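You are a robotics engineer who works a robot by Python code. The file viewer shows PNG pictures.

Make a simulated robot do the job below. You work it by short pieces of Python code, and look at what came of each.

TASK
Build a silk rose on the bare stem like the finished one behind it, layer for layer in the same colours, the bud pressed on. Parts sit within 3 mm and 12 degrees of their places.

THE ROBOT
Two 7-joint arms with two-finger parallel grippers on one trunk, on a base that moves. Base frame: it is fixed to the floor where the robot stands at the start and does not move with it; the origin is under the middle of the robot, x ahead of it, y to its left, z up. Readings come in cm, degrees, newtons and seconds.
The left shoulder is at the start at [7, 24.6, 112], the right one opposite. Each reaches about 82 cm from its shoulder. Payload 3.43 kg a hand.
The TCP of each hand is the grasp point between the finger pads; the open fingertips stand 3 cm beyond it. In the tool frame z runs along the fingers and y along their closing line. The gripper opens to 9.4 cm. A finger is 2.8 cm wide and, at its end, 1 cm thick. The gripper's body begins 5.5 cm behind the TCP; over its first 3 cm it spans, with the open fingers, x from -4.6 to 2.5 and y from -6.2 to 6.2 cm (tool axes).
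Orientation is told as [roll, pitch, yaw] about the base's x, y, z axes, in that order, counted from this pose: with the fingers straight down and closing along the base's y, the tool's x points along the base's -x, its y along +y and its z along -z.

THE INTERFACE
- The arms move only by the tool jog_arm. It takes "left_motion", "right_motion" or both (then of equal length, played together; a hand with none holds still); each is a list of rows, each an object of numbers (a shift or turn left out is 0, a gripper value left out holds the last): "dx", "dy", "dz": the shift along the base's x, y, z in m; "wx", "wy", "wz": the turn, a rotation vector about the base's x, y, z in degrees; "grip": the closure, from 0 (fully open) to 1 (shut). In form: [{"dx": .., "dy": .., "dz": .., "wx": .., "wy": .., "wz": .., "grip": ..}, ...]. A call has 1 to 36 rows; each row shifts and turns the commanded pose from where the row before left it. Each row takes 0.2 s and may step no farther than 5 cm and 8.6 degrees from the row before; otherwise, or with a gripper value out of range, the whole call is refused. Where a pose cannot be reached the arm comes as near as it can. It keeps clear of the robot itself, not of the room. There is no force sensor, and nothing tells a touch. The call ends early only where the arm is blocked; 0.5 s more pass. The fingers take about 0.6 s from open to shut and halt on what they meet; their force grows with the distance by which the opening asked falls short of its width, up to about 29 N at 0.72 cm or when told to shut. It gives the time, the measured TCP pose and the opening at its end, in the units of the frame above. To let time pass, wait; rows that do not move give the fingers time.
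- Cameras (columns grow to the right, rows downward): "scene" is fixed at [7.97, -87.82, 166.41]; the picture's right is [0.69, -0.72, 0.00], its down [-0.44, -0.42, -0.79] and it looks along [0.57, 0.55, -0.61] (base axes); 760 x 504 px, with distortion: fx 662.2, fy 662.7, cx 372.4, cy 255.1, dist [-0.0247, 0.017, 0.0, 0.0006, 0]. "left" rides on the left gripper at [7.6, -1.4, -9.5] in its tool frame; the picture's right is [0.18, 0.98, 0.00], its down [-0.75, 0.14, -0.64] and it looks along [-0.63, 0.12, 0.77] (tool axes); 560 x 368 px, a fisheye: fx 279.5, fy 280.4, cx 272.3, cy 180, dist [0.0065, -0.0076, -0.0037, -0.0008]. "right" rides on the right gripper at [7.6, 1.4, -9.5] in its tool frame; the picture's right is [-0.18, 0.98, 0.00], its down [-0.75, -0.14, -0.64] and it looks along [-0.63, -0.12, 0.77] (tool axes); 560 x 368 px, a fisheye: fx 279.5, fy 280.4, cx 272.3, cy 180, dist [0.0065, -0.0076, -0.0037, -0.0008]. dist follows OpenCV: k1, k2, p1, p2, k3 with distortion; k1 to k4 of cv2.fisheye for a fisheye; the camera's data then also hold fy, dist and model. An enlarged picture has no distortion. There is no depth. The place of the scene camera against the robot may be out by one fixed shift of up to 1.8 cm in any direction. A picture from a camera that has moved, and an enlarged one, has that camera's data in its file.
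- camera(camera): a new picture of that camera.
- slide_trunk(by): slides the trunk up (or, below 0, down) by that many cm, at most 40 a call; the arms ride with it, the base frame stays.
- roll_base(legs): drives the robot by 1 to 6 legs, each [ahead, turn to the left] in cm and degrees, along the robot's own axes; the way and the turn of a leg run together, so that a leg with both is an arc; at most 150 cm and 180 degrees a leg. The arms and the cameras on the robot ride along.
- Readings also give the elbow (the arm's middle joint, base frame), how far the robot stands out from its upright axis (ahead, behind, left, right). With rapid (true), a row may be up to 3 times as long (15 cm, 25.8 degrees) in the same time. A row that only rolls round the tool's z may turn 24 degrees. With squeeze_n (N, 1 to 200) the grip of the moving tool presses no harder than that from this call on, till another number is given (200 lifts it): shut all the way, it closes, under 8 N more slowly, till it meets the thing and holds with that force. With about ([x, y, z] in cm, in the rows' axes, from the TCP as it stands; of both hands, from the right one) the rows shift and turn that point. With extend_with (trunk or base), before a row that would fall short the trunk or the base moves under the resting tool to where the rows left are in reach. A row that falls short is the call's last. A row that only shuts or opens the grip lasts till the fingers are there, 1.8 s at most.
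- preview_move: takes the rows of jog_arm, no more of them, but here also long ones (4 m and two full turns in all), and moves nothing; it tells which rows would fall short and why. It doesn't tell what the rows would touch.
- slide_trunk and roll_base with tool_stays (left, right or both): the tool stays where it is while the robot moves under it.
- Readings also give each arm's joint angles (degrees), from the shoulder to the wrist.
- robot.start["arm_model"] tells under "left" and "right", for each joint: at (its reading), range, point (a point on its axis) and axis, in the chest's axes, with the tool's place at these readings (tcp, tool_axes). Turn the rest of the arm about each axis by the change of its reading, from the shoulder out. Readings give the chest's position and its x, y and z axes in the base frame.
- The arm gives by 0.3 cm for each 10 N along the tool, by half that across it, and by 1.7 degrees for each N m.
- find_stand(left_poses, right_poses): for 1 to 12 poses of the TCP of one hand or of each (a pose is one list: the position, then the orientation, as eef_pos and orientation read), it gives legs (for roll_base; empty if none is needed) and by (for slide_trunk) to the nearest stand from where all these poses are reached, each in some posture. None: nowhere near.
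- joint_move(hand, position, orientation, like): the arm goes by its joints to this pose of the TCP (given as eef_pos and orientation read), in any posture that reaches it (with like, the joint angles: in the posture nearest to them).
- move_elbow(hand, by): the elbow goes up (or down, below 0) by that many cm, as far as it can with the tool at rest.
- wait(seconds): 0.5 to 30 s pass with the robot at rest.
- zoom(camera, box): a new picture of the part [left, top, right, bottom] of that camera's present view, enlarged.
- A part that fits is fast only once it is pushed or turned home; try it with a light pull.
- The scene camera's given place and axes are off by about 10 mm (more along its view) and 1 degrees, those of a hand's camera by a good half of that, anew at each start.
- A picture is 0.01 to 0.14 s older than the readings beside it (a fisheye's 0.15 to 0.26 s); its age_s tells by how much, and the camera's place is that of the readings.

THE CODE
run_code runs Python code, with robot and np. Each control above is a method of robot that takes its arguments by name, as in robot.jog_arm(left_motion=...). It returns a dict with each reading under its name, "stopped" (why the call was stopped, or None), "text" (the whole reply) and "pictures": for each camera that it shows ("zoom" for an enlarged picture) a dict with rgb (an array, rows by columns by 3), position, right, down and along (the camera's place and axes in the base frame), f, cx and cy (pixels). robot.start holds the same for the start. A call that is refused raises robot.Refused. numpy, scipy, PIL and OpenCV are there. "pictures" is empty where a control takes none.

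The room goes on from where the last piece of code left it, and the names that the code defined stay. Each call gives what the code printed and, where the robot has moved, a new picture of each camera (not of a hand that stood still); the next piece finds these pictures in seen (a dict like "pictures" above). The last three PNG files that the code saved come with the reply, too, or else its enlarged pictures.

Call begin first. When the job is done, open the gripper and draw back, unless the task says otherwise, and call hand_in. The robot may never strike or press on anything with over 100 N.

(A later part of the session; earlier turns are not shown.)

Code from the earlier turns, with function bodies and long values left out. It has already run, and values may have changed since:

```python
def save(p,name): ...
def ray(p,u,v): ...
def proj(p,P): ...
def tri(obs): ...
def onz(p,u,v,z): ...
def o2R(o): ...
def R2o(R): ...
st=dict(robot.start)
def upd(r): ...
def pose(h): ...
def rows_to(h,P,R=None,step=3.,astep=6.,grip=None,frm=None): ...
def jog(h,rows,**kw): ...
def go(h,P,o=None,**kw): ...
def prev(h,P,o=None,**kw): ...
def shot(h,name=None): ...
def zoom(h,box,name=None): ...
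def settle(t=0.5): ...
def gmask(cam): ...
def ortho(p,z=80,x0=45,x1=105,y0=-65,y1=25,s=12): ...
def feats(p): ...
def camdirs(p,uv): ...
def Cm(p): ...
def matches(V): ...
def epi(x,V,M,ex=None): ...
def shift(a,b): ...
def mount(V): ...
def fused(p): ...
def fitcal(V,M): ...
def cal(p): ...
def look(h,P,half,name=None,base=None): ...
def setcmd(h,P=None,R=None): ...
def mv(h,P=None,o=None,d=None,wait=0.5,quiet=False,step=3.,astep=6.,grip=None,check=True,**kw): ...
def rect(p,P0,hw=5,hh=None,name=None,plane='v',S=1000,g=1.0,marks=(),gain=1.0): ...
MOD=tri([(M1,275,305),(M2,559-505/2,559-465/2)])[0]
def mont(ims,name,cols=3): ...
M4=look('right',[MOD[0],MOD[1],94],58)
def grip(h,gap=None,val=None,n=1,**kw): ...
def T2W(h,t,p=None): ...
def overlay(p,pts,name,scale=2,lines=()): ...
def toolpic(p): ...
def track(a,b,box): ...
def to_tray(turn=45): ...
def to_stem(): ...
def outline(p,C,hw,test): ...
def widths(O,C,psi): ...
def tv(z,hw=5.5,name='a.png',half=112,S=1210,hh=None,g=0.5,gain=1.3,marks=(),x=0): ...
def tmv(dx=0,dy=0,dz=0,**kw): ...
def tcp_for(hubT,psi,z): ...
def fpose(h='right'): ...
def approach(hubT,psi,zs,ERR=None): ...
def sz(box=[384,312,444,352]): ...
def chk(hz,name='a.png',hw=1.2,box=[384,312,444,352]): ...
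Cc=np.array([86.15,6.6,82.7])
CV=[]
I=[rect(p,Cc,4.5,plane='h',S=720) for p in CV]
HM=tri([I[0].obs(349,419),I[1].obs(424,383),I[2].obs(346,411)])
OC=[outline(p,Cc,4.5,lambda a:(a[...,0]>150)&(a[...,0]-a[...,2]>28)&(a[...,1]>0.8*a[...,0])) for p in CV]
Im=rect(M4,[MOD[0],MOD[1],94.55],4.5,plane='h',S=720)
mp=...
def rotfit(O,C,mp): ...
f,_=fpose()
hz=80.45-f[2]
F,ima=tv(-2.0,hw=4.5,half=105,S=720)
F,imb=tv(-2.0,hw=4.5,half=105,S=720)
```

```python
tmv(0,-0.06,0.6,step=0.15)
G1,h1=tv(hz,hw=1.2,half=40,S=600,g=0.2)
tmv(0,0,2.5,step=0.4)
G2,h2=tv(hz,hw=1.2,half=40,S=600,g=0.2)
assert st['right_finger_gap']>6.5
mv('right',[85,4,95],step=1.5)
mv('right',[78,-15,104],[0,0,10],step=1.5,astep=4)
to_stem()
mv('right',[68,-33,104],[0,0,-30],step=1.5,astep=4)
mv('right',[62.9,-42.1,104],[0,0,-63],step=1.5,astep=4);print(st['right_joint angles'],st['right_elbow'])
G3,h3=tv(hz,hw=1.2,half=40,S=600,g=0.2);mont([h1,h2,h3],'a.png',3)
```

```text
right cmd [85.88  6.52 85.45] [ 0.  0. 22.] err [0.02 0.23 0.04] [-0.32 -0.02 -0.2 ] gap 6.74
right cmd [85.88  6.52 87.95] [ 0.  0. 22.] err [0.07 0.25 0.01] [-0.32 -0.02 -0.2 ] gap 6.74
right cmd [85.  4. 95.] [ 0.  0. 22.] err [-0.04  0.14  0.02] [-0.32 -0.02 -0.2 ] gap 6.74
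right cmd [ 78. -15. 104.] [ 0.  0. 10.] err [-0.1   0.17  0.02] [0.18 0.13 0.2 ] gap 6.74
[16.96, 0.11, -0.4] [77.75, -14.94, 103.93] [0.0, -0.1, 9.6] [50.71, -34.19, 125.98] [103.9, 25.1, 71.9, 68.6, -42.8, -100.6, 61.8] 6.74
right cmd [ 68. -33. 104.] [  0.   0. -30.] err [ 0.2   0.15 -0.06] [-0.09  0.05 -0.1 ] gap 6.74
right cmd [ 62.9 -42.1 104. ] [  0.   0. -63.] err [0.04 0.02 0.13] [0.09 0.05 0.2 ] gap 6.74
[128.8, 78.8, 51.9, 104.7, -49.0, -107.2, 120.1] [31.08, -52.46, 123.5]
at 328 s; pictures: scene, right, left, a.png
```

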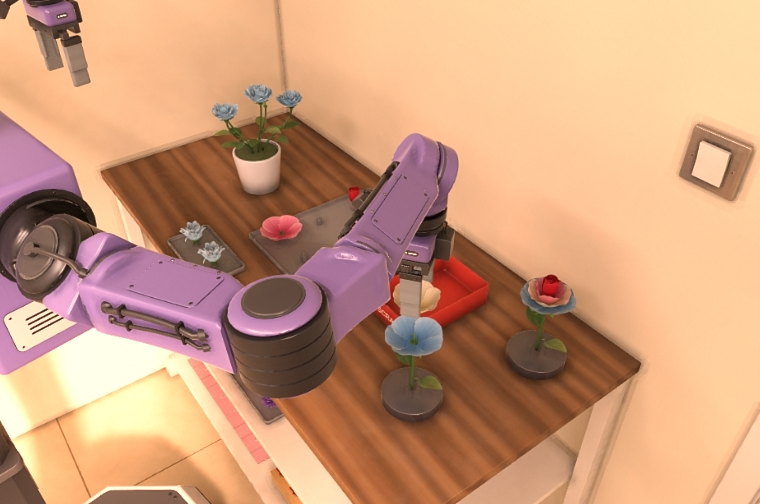

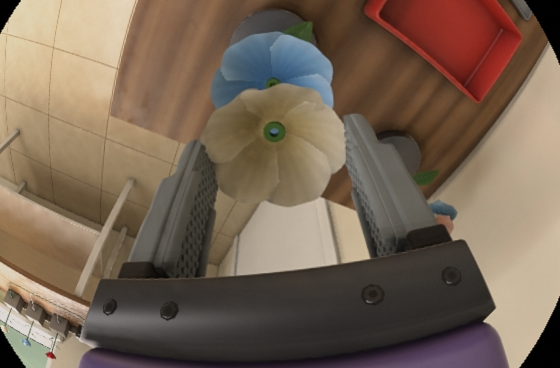

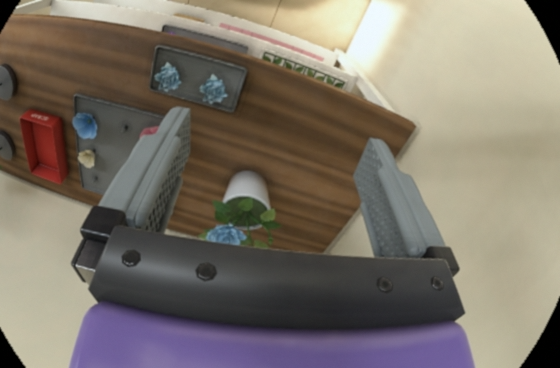

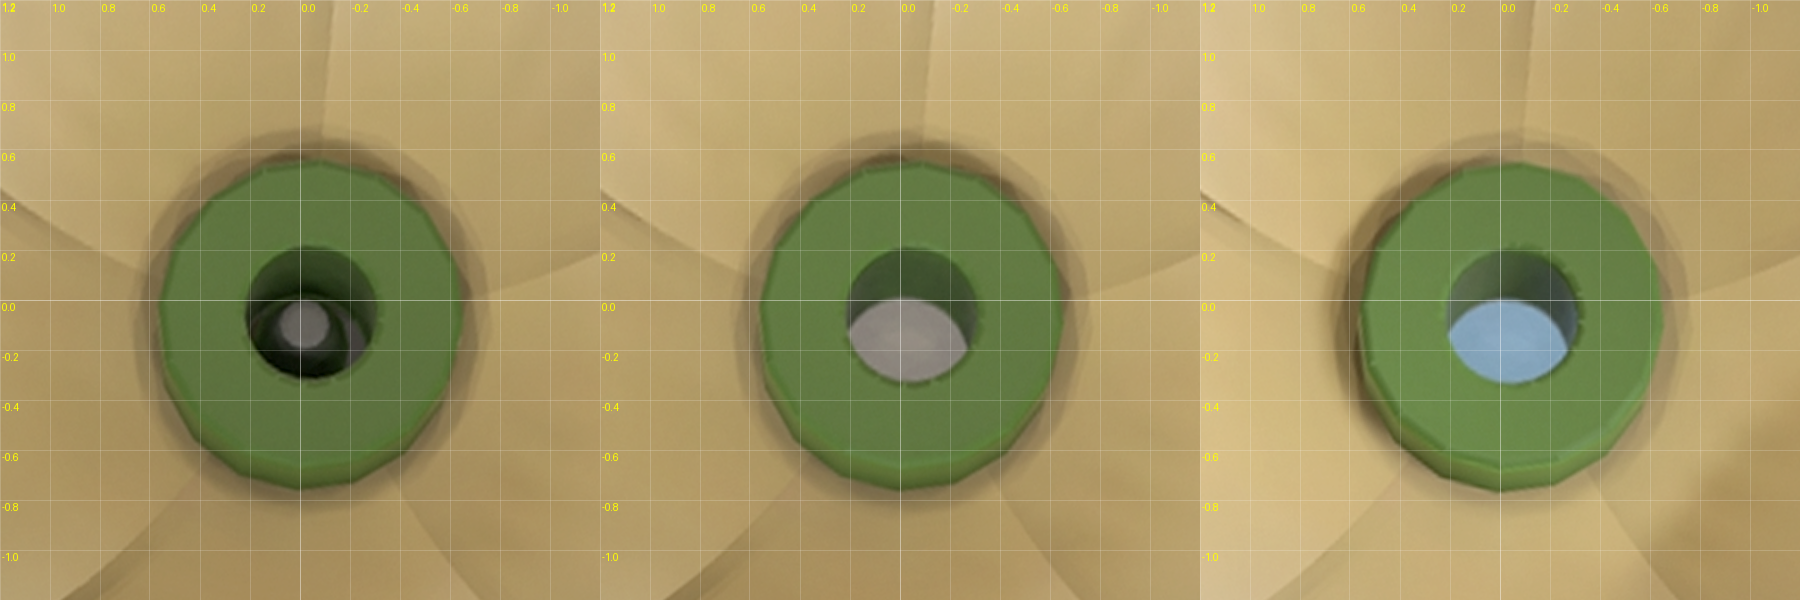

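```python
HMT=[-0.06,-0.045]
E=approach(HMT,-63,[103,102,101,100,99.5,99.1,98.8])
F,Z=chk(hz)
```

```text
z 103 off target [ 0.09 -0.14 -0.06] bias [ 0.09 -0.14 -0.06]
z 102 off target [-0.04  0.11  0.09] bias [ 0.05 -0.03  0.02]
z 101 off target [-0.03 -0.1  -0.05] bias [ 0.04 -0.19 -0.07]
z 100 off target [ 0.01 -0.09  0.03] bias [ 0.07 -0.21 -0.01]
z 99.5 off target [ 0.03 -0.04 -0.02] bias [ 0.1  -0.18 -0.05]
z 99.1 off target [-0.03 -0.06 -0.05] bias [ 0.04 -0.21 -0.07]
z 98.8 off target [ 0.09  0.12 -0.05] bias [ 0.15 -0.07 -0.1 ]
tip in tool [ 0.01 -0.18 -4.81]
at 337 s; pictures: scene, right, a.png
```

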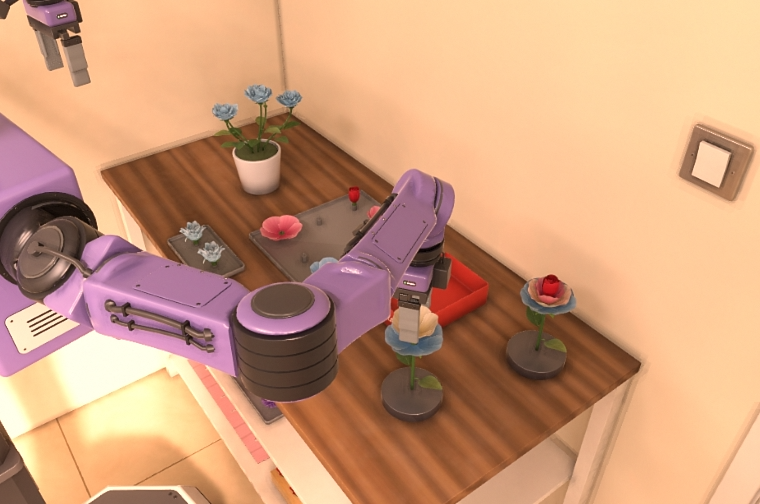

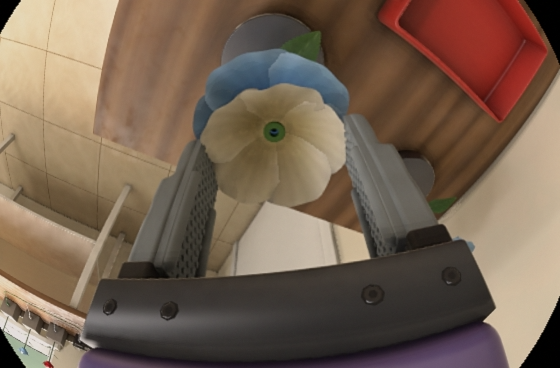

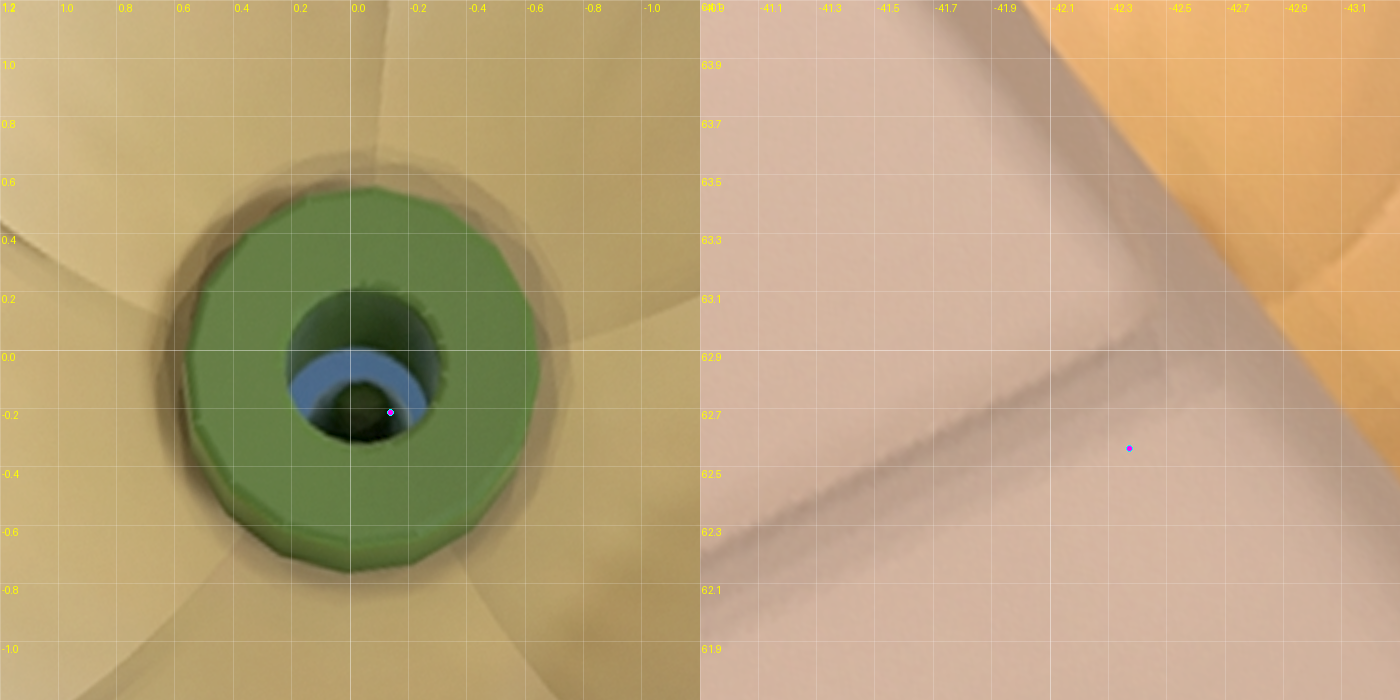

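```python
tmv(0.03,0,-0.7,step=0.15)
F,Z=chk(hz)
```

```text
right cmd [ 62.88 -41.96  98.15] [  0.   0. -63.] err [ 0.08 -0.11  0.05] [0.09 0.05 0.2 ] gap 6.74
tip in tool [ 0.   -0.13 -4.22]
at 339 s; pictures: scene, right, a.png
```

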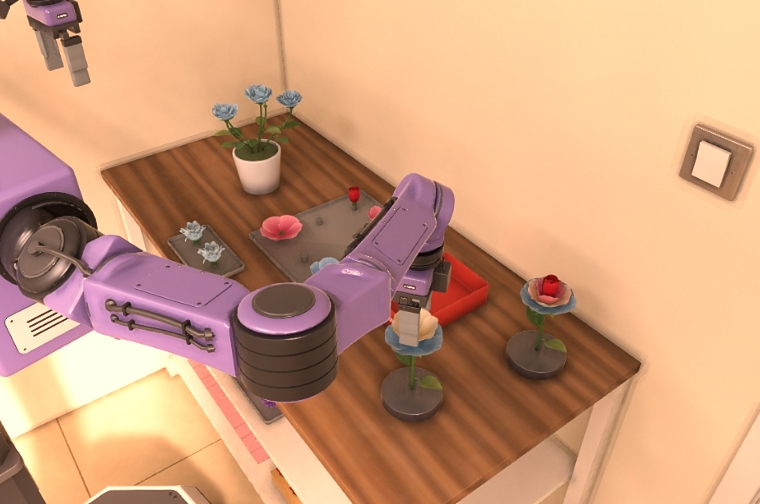

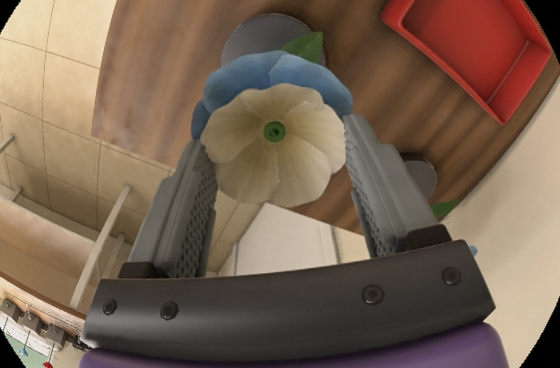

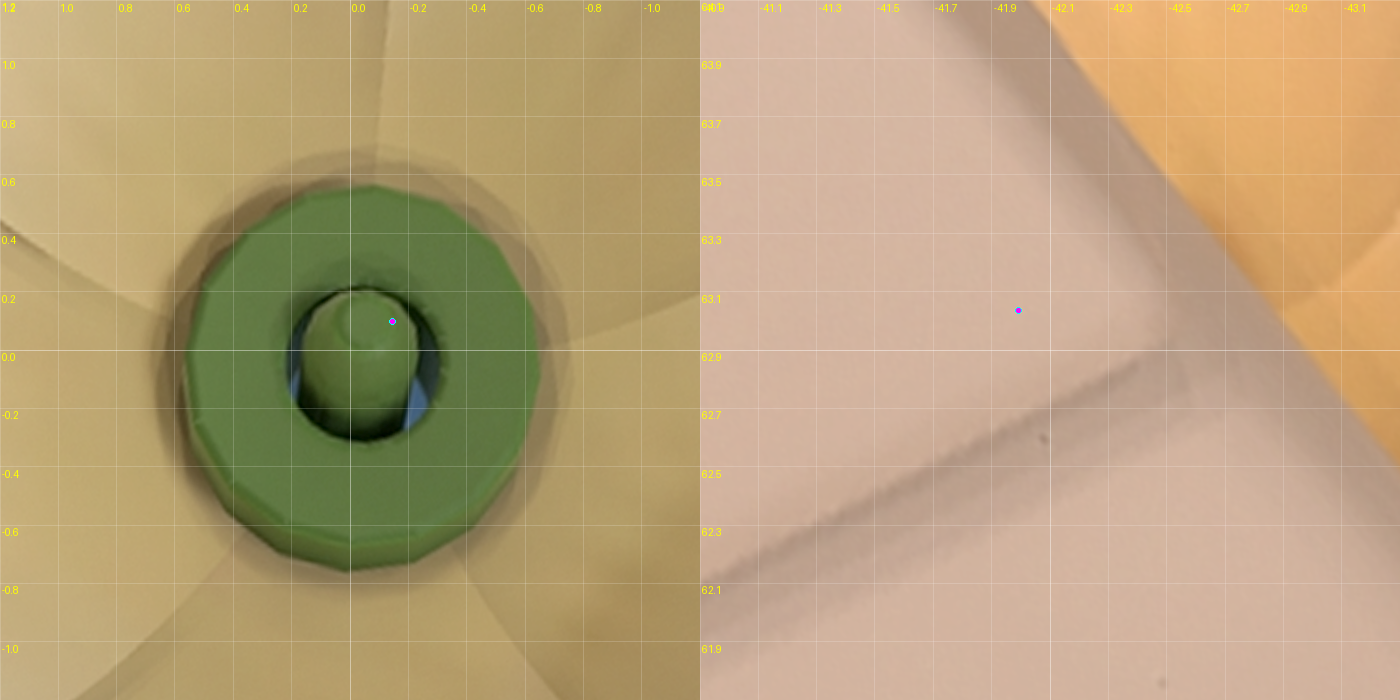

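```python
tmv(0.02,0,-1.2,step=0.25)
F,Z=chk(hz)
grip('right',8.0,squeeze_n=30)
tmv(0,0,1.5,step=0.3)
tmv(0,0,6,step=1.5)
Z=zoom('scene',[374,308,454,361],'c.png')
```

```text
right cmd [ 62.89 -41.98  96.95] [  0.   0. -63.] err [ 0.07  0.04 -0.04] [ 0.13 -0.04  0.2 ] gap 6.74
tip in tool [ 0.09 -0.14 -2.91]
gap 8.02
right cmd [ 62.89 -41.98  98.45] [  0.   0. -63.] err [ 0.13 -0.   -0.04] [ 0.13 -0.04  0.2 ] gap 8.02
right cmd [ 62.89 -41.98 104.45] [  0.   0. -63.] err [-0.05 -0.07 -0.27] [ 0.13 -0.04  0.2 ] gap 8.02
at 346 s; pictures: scene, right, a.png, c.png
```

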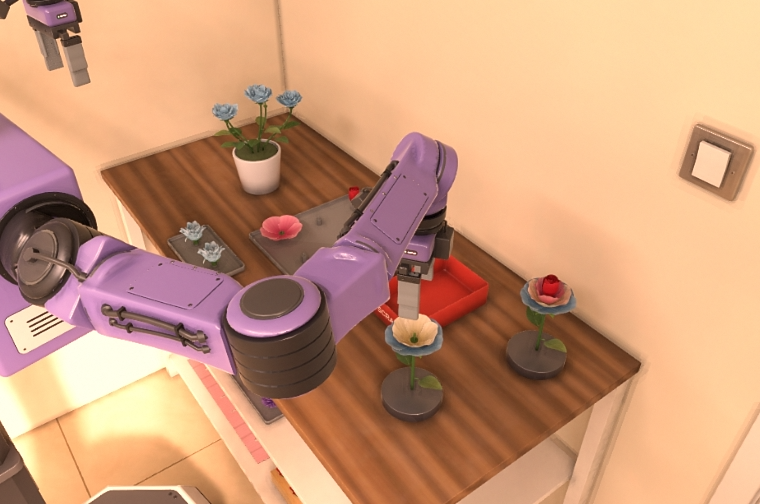

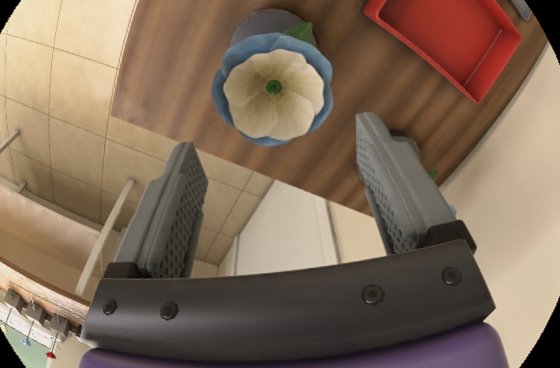

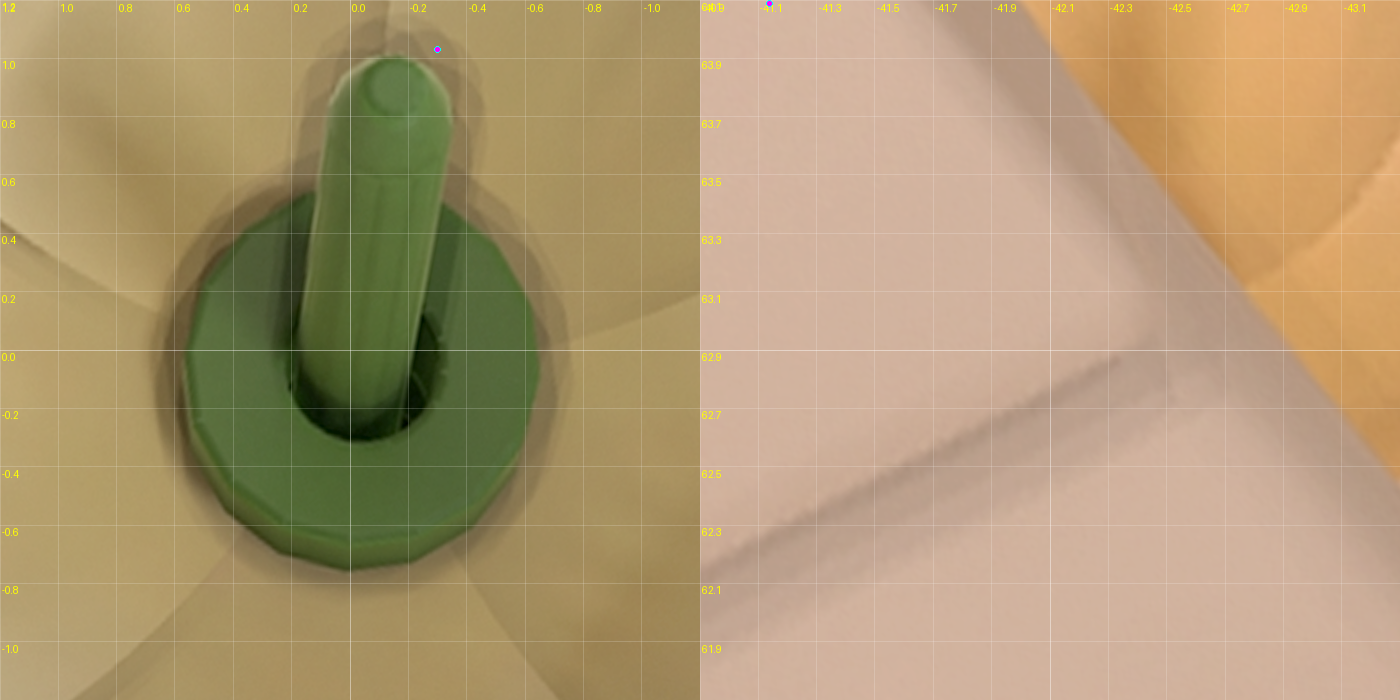

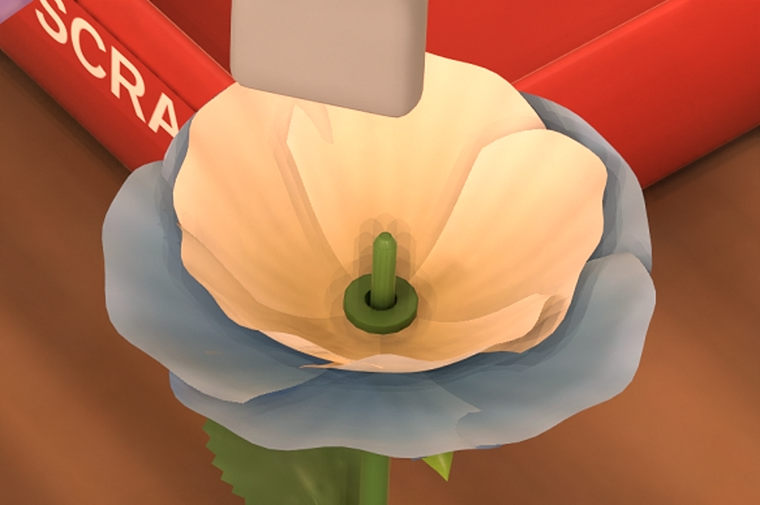

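```python
to_tray(52)
Pk=np.array([94.3,-4.5,83.1])
KV=[];UV=[]
Bd=np.array([95.4,4.85,84.3])
mv('right',[90,-5,100],[0,0,0],quiet=True)
for P,o in [([95,-4.5,94],[0,0,0]),([94.3,-2,93],[0,0,80]),([94.3,-4.5,93],[0,0,-60])]:
    mv('right',P,o);b=cal(shot('right'));KV.append(look('right',Pk,46,base=b));UV.append(b)
mont([rect(p,Pk,3.5,plane='h',S=700,g=1,gain=1.2) for p in KV]+[rect(M4,[MOD[0],MOD[1],95.35],3.5,plane='h',S=700,gain=1.2)],'a.png',2)
```

```text
[16.65, 0.23, 52.8] [78.1, -14.39, 105.14] [0.0, 0.2, 10.8] [53.33, -34.62, 112.73] [119.3, 125.0, 80.4, 116.8, -42.0, -143.2, 90.0] 8.02
right cmd [95.  -4.5 94. ] [0. 0. 0.] err [-0.13  0.24 -0.04] [ 0.2 -0.2  0.2] gap 8.02
right cmd [94.3 -2.  93. ] [ 0.  0. 80.] err [ 0.04  0.04 -0.08] [-0.08  0.12 -0.3 ] gap 8.02
right cmd [94.3 -4.5 93. ] [  0.   0. -60.] err [-0.01  0.18 -0.05] [ 0.1  -0.17  0.2 ] gap 8.02
at 371 s; pictures: scene, right, left, a.png
```

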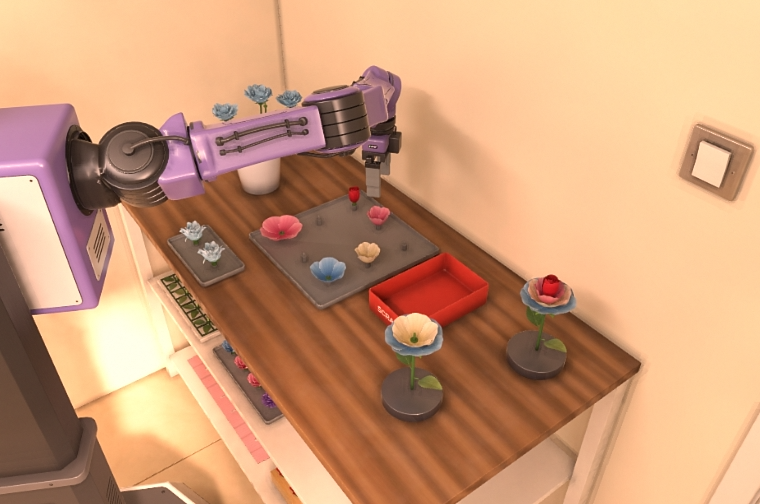

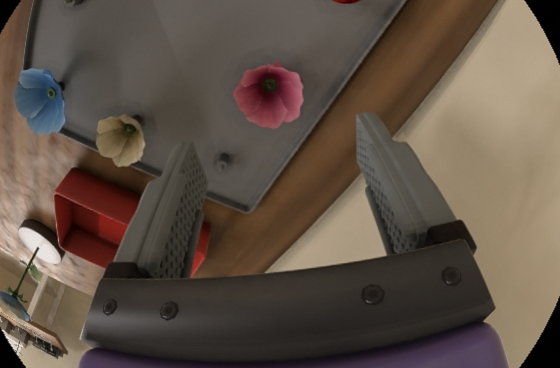

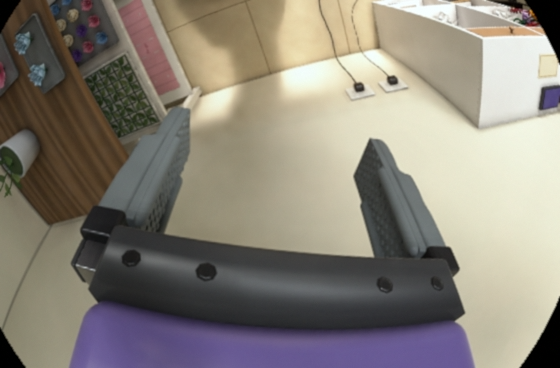

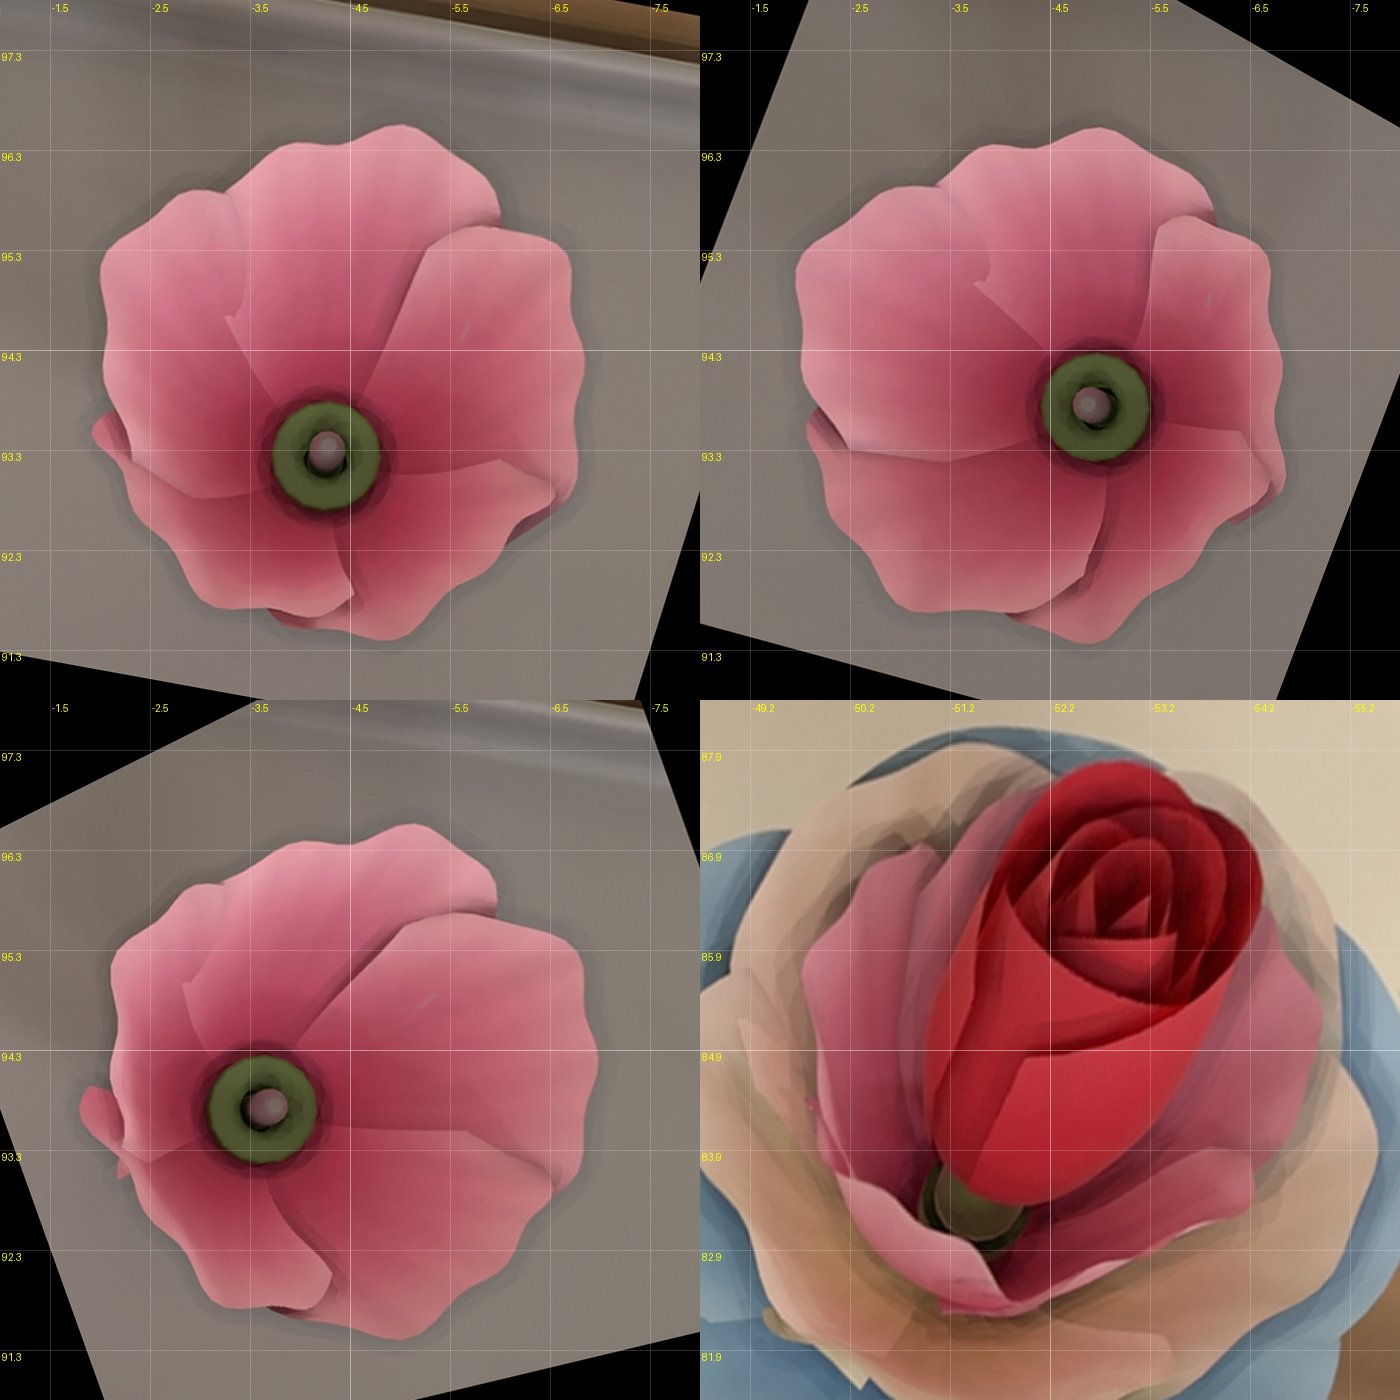

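```python
I=[rect(p,Pk,3.5,plane='h',S=700) for p in KV]
HP=tri([I[0].obs(326,456),I[1].obs(395,407),I[2].obs(262,409)]);print(HP)
for pp in [[(400,125),(398,128),(412,124)],[(585,360),(582,367),(598,360)],[(390,640),(390,642),(400,638)],[(103,365),(101,360),(110,370)],[(101,265),(96,270),(111,265)],[(568,255),(568,255),(580,250)]]: print(tri([I[i].obs(*q) for i,q in enumerate(pp)])[0])
grip('right',6.0)
mv('right',[HP[0][0],HP[0][1]-0.15,89],[0,0,0])
mv('right',[HP[0][0],HP[0][1]-0.15,86.2],step=1)
F,im=tv(-3.05,hw=3.5,half=80,S=980)
```

```text
(array([93.98, -4.41, 80.7 ]), [0.027686433016147288, 0.012659676520719226, 0.02886456874447134])
[96.48 -5.01 83.3 ]
[94.13 -6.84 83.34]
[91.39 -4.92 83.24]
[94.13 -2.05 83.22]
[95.08 -2.04 83.32]
[95.23 -6.69 83.25]
gap 6.01
right cmd [93.98 -4.56 89.  ] [0. 0. 0.] err [ 0.06  0.02 -0.13] [0.1 0.2 0.2] gap 6.01
right cmd [93.98 -4.56 86.2 ] [0. 0. 0.] err [ 0.16  0.16 -0.21] [0.1 0.2 0.2] gap 6.01
at 377 s; pictures: scene, right, a.png
```

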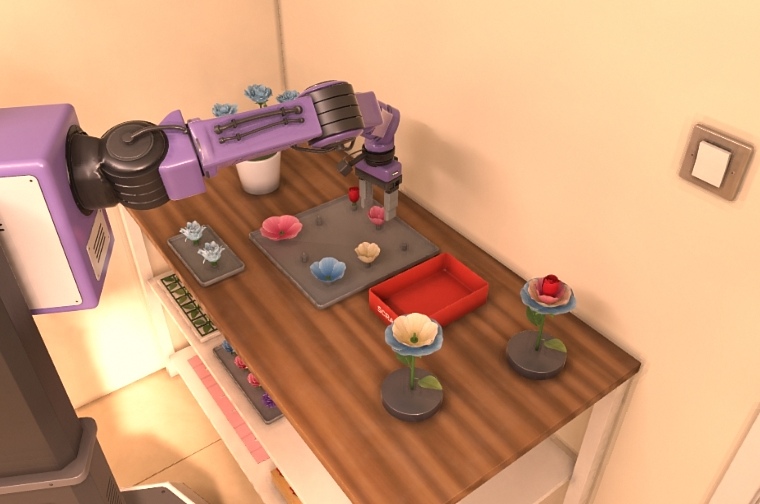

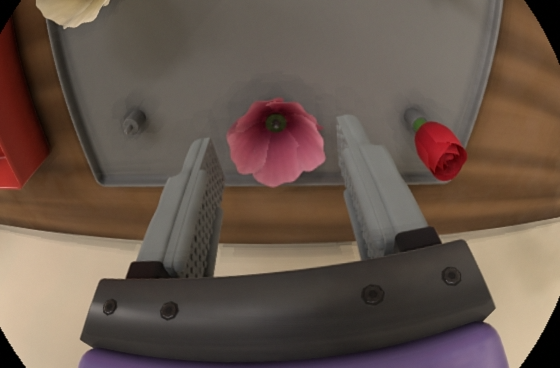

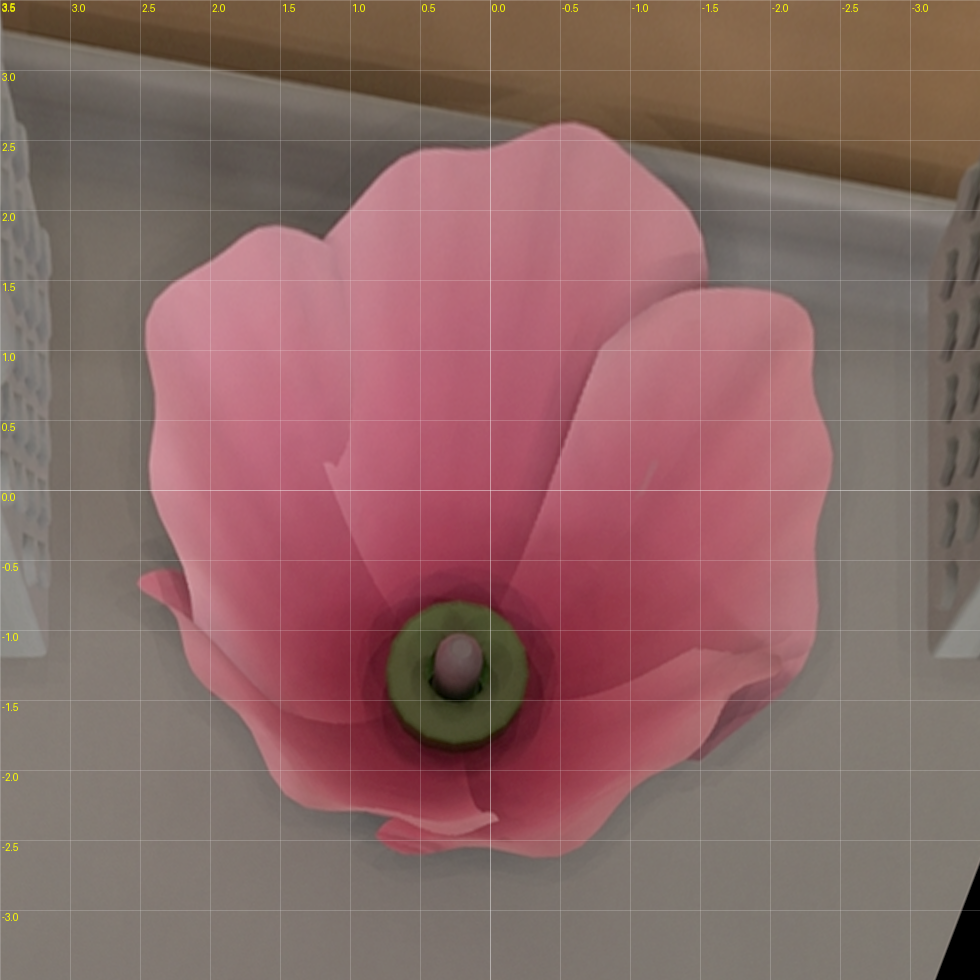

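```python
tmv(-0.08,0,-0.95,step=0.3)
f,_=fpose();hz=80.45-f[2];print(f,hz)
F,ima=tv(-2.0,hw=3.5,half=85,S=700)
grip('right',val=1,squeeze_n=4);settle(1);print(st['right_finger_gap'])
F,imb=tv(-2.0,hw=3.5,half=85,S=700)
G0,h0=tv(hz,hw=1.2,half=40,S=600,g=0.2,name='b.png')
mont([ima,imb],'a.png',2)
Z=zoom('scene',[338,185,418,238],'c.png')
```

```text
right cmd [93.9  -4.56 85.25] [0. 0. 0.] err [ 0.    0.16 -0.2 ] [0.1 0.2 0.2] gap 6.01
[93.88 -4.44 85.06] -4.608568911665344
gap 4.52
4.52
at 381 s; pictures: scene, right, b.png, a.png, c.png
```

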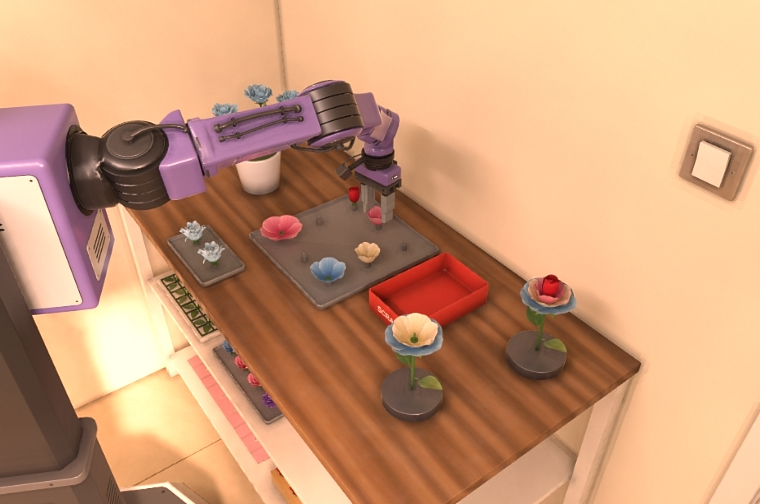

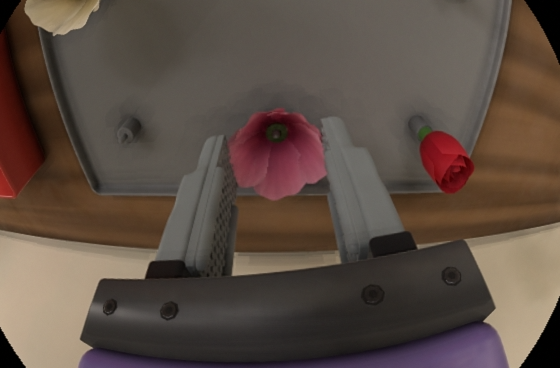

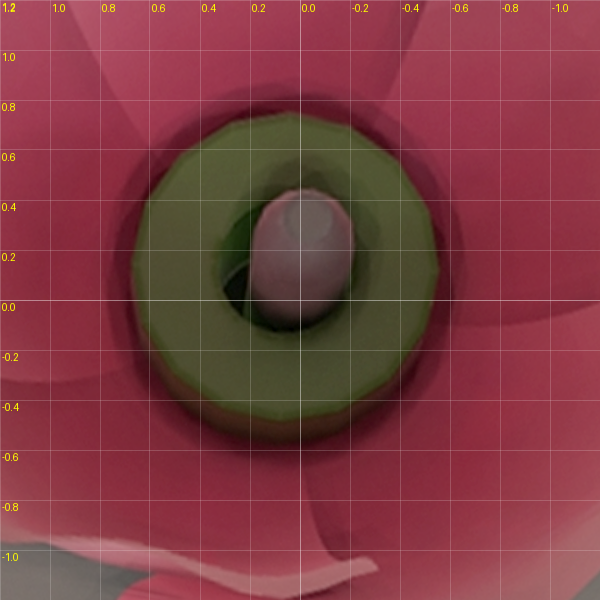

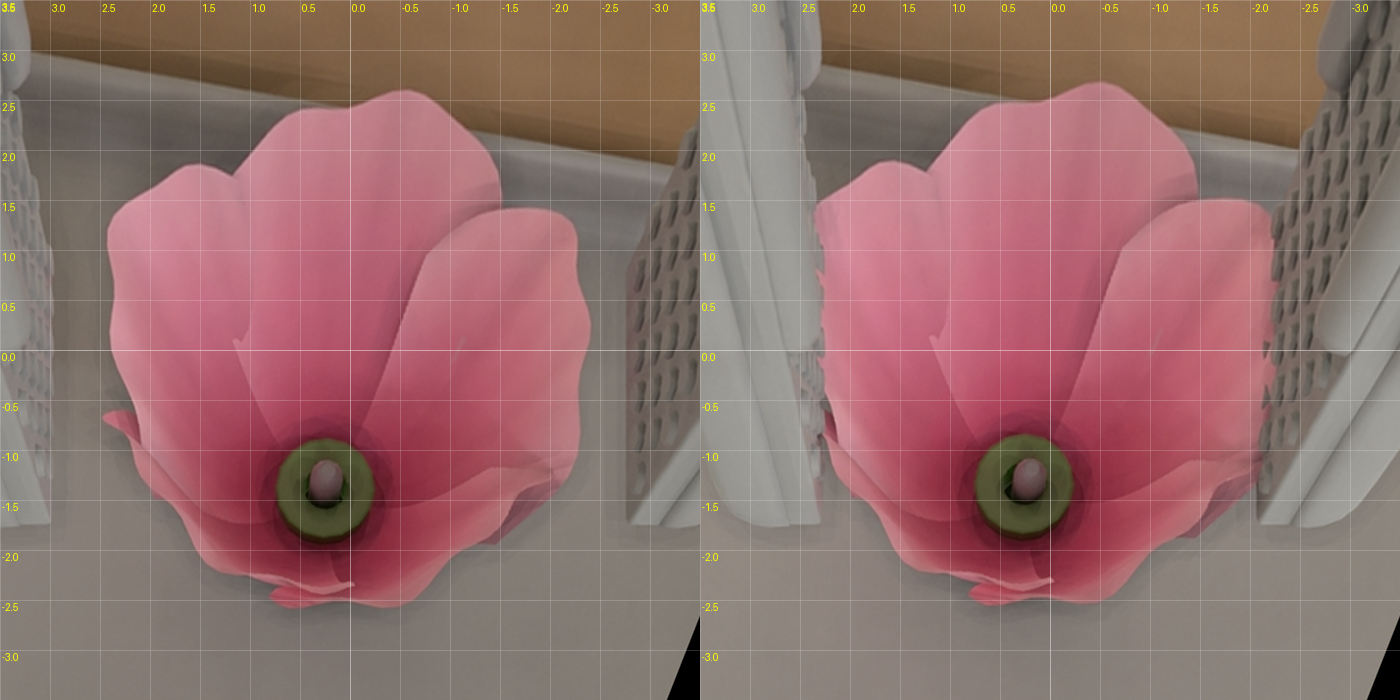

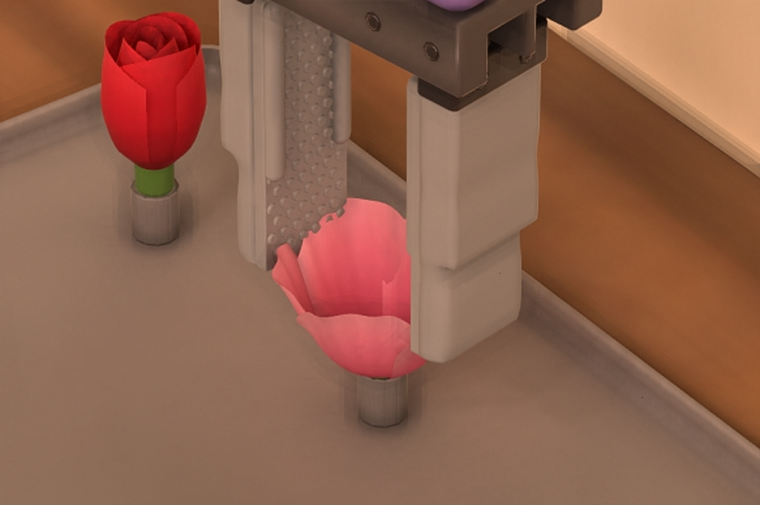

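```python
tmv(0,-0.05,0.6,step=0.15)
G1,h1=tv(hz,hw=1.2,half=40,S=600,g=0.2)
tmv(0,0,2.5,step=0.4)
G2,h2=tv(hz,hw=1.2,half=40,S=600,g=0.2)
assert st['right_finger_gap']>4.3
mv('right',[92,-5,95],step=1.5)
mv('right',[78,-15,105],[0,0,0],step=1.5,astep=4)
to_stem()
mv('right',[68,-33,105],[0,0,0],step=1.5,astep=4)
mv('right',[62.8,-42.1,105],[0,0,0],step=1.5,astep=4);print(st['right_joint angles'],st['right_elbow'])
G3,h3=tv(hz,hw=1.2,half=40,S=600,g=0.2);mont([h1,h2,h3],'a.png',3)
```

```text
right cmd [93.9  -4.61 85.85] [0. 0. 0.] err [ 0.02  0.12 -0.08] [-0.   0.2  0.2] gap 4.52
right cmd [93.9  -4.61 88.35] [0. 0. 0.] err [-0.02  0.15 -0.03] [0.1 0.2 0.2] gap 4.52
right cmd [92. -5. 95.] [0. 0. 0.] err [ 0.07  0.11 -0.16] [0.1 0.  0.2] gap 4.52
right cmd [ 78. -15. 105.] [0. 0. 0.] err [-0.01  0.27 -0.13] [0.1 0.  0.2] gap 4.52
[16.91, 0.04, 0.0] [77.99, -14.75, 104.84] [0.1, 0.1, -0.1] [50.34, -33.86, 126.92] [107.3, 23.9, 68.1, 67.7, -38.9, -99.9, 70.2] 4.52
right cmd [ 68. -33. 105.] [0. 0. 0.] err [-0.17  0.04 -0.06] [ 0.   0.1 -0.1] gap 4.52
right cmd [ 62.8 -42.1 105. ] [0. 0. 0.] err [-0.03  0.   -0.12] [ 0.   0.1 -0.1] gap 4.52
[122.8, 80.0, 60.6, 104.8, -47.5, -111.7, 59.9] [30.95, -52.51, 122.74]
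at 406 s; pictures: scene, right, left, a.png
```

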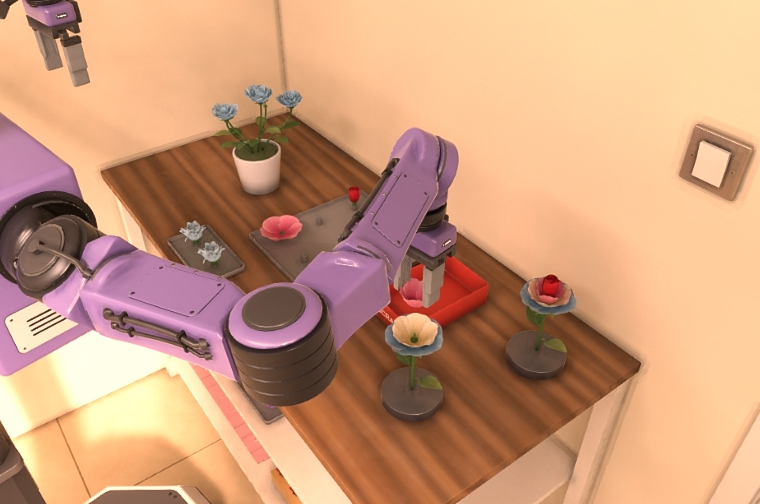

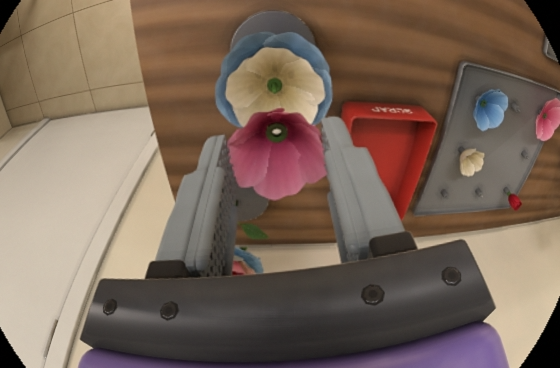

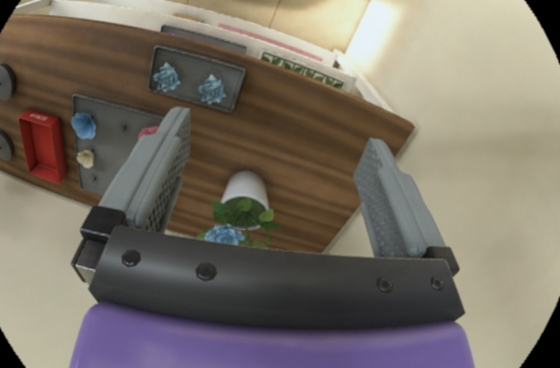

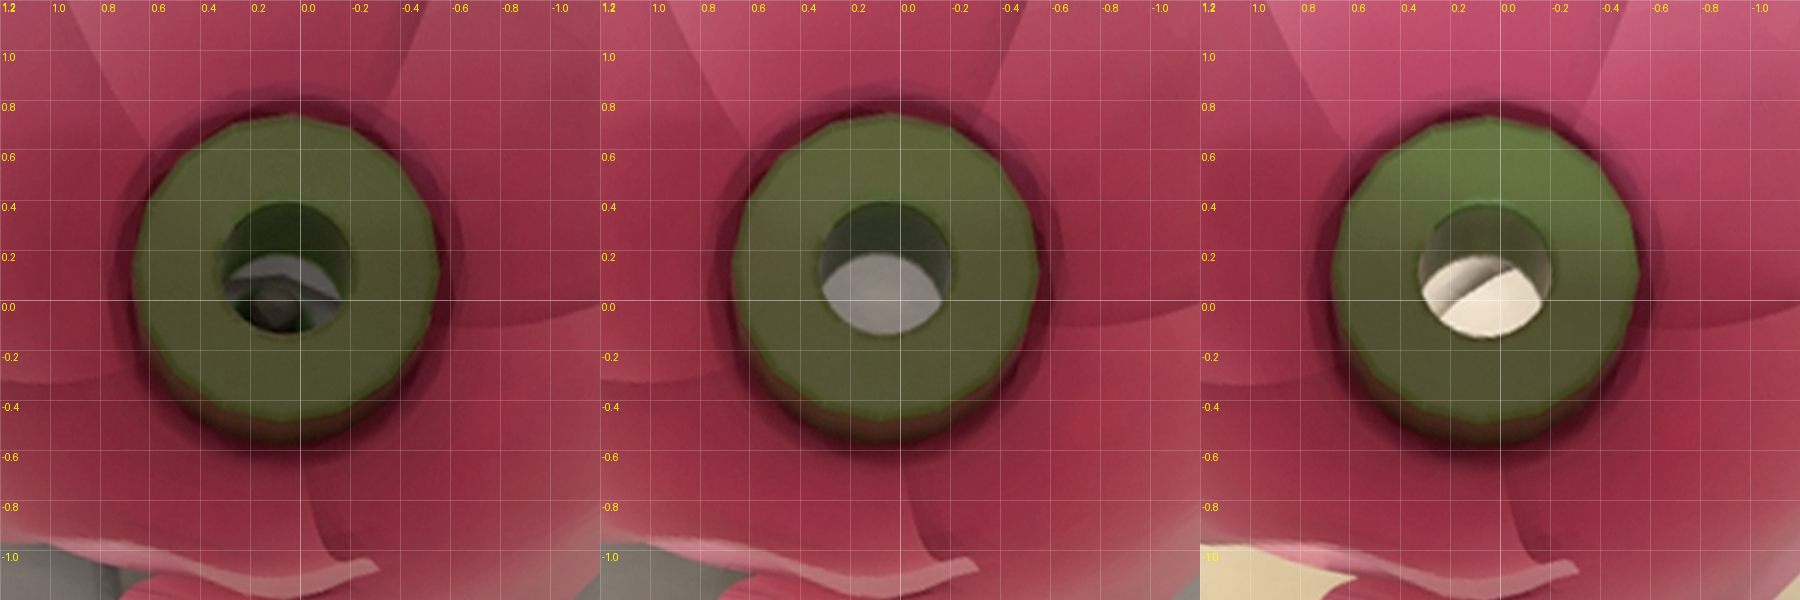

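```python
hz=-4.52
HPT=[0.07,0.07]
E=approach(HPT,0,[104,102.5,101,100,99.6,99.3,99.0])
F,Z=chk(hz)
```

```text
z 104 off target [-0.07 -0.02 -0.01] bias [-0.07 -0.02 -0.01]
z 102.5 off target [ 0.   -0.09 -0.07] bias [-0.07 -0.11 -0.08]
z 101 off target [ 0.15 -0.04 -0.08] bias [ 0.08 -0.1  -0.12]
z 100 off target [ 0.09 -0.08  0.05] bias [ 0.08 -0.16 -0.02]
z 99.6 off target [0.11 0.02 0.04] bias [ 0.12 -0.08 -0.02]
z 99.3 off target [0.   0.15 0.02] bias [ 0.05  0.04 -0.04]
z 99.0 off target [-0.    0.05 -0.  ] bias [ 0.08 -0.02 -0.05]
tip in tool [ 0.07  0.01 -5.06]
at 415 s; pictures: scene, right, a.png
```

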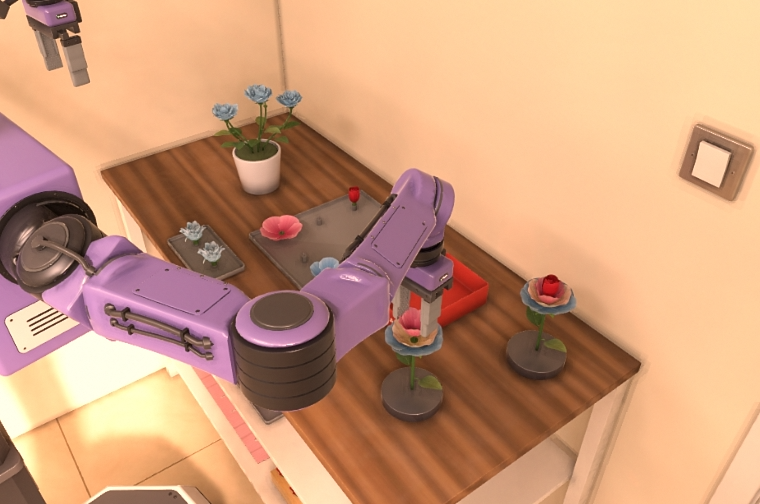

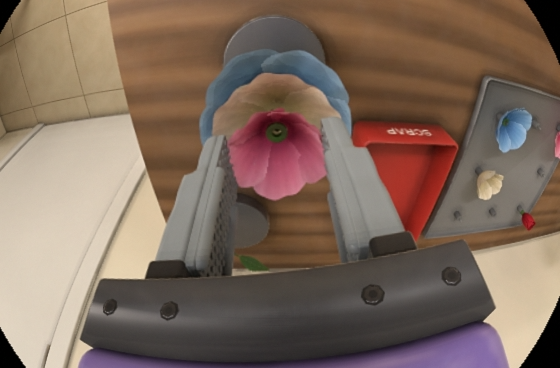

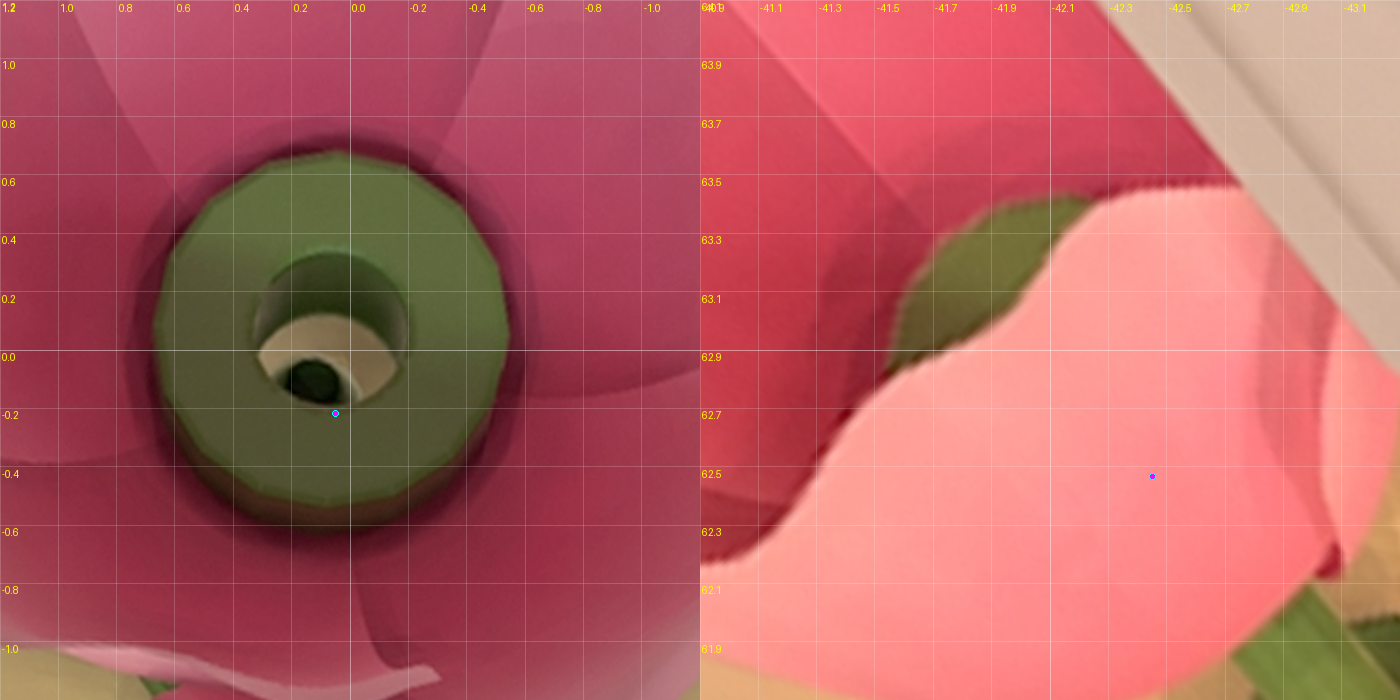

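```python
tmv(0.06,0.03,-0.75,step=0.15)
F,Z=chk(hz)
Z=zoom('scene',[374,300,454,353],'c.png')
```

```text
right cmd [ 62.76 -42.06  98.3 ] [0. 0. 0.] err [ 0.09 -0.08 -0.01] [ 0.1 -0.  -0.1] gap 4.52
tip in tool [ 0.03  0.08 -4.43]
at 417 s; pictures: scene, right, a.png, c.png
```

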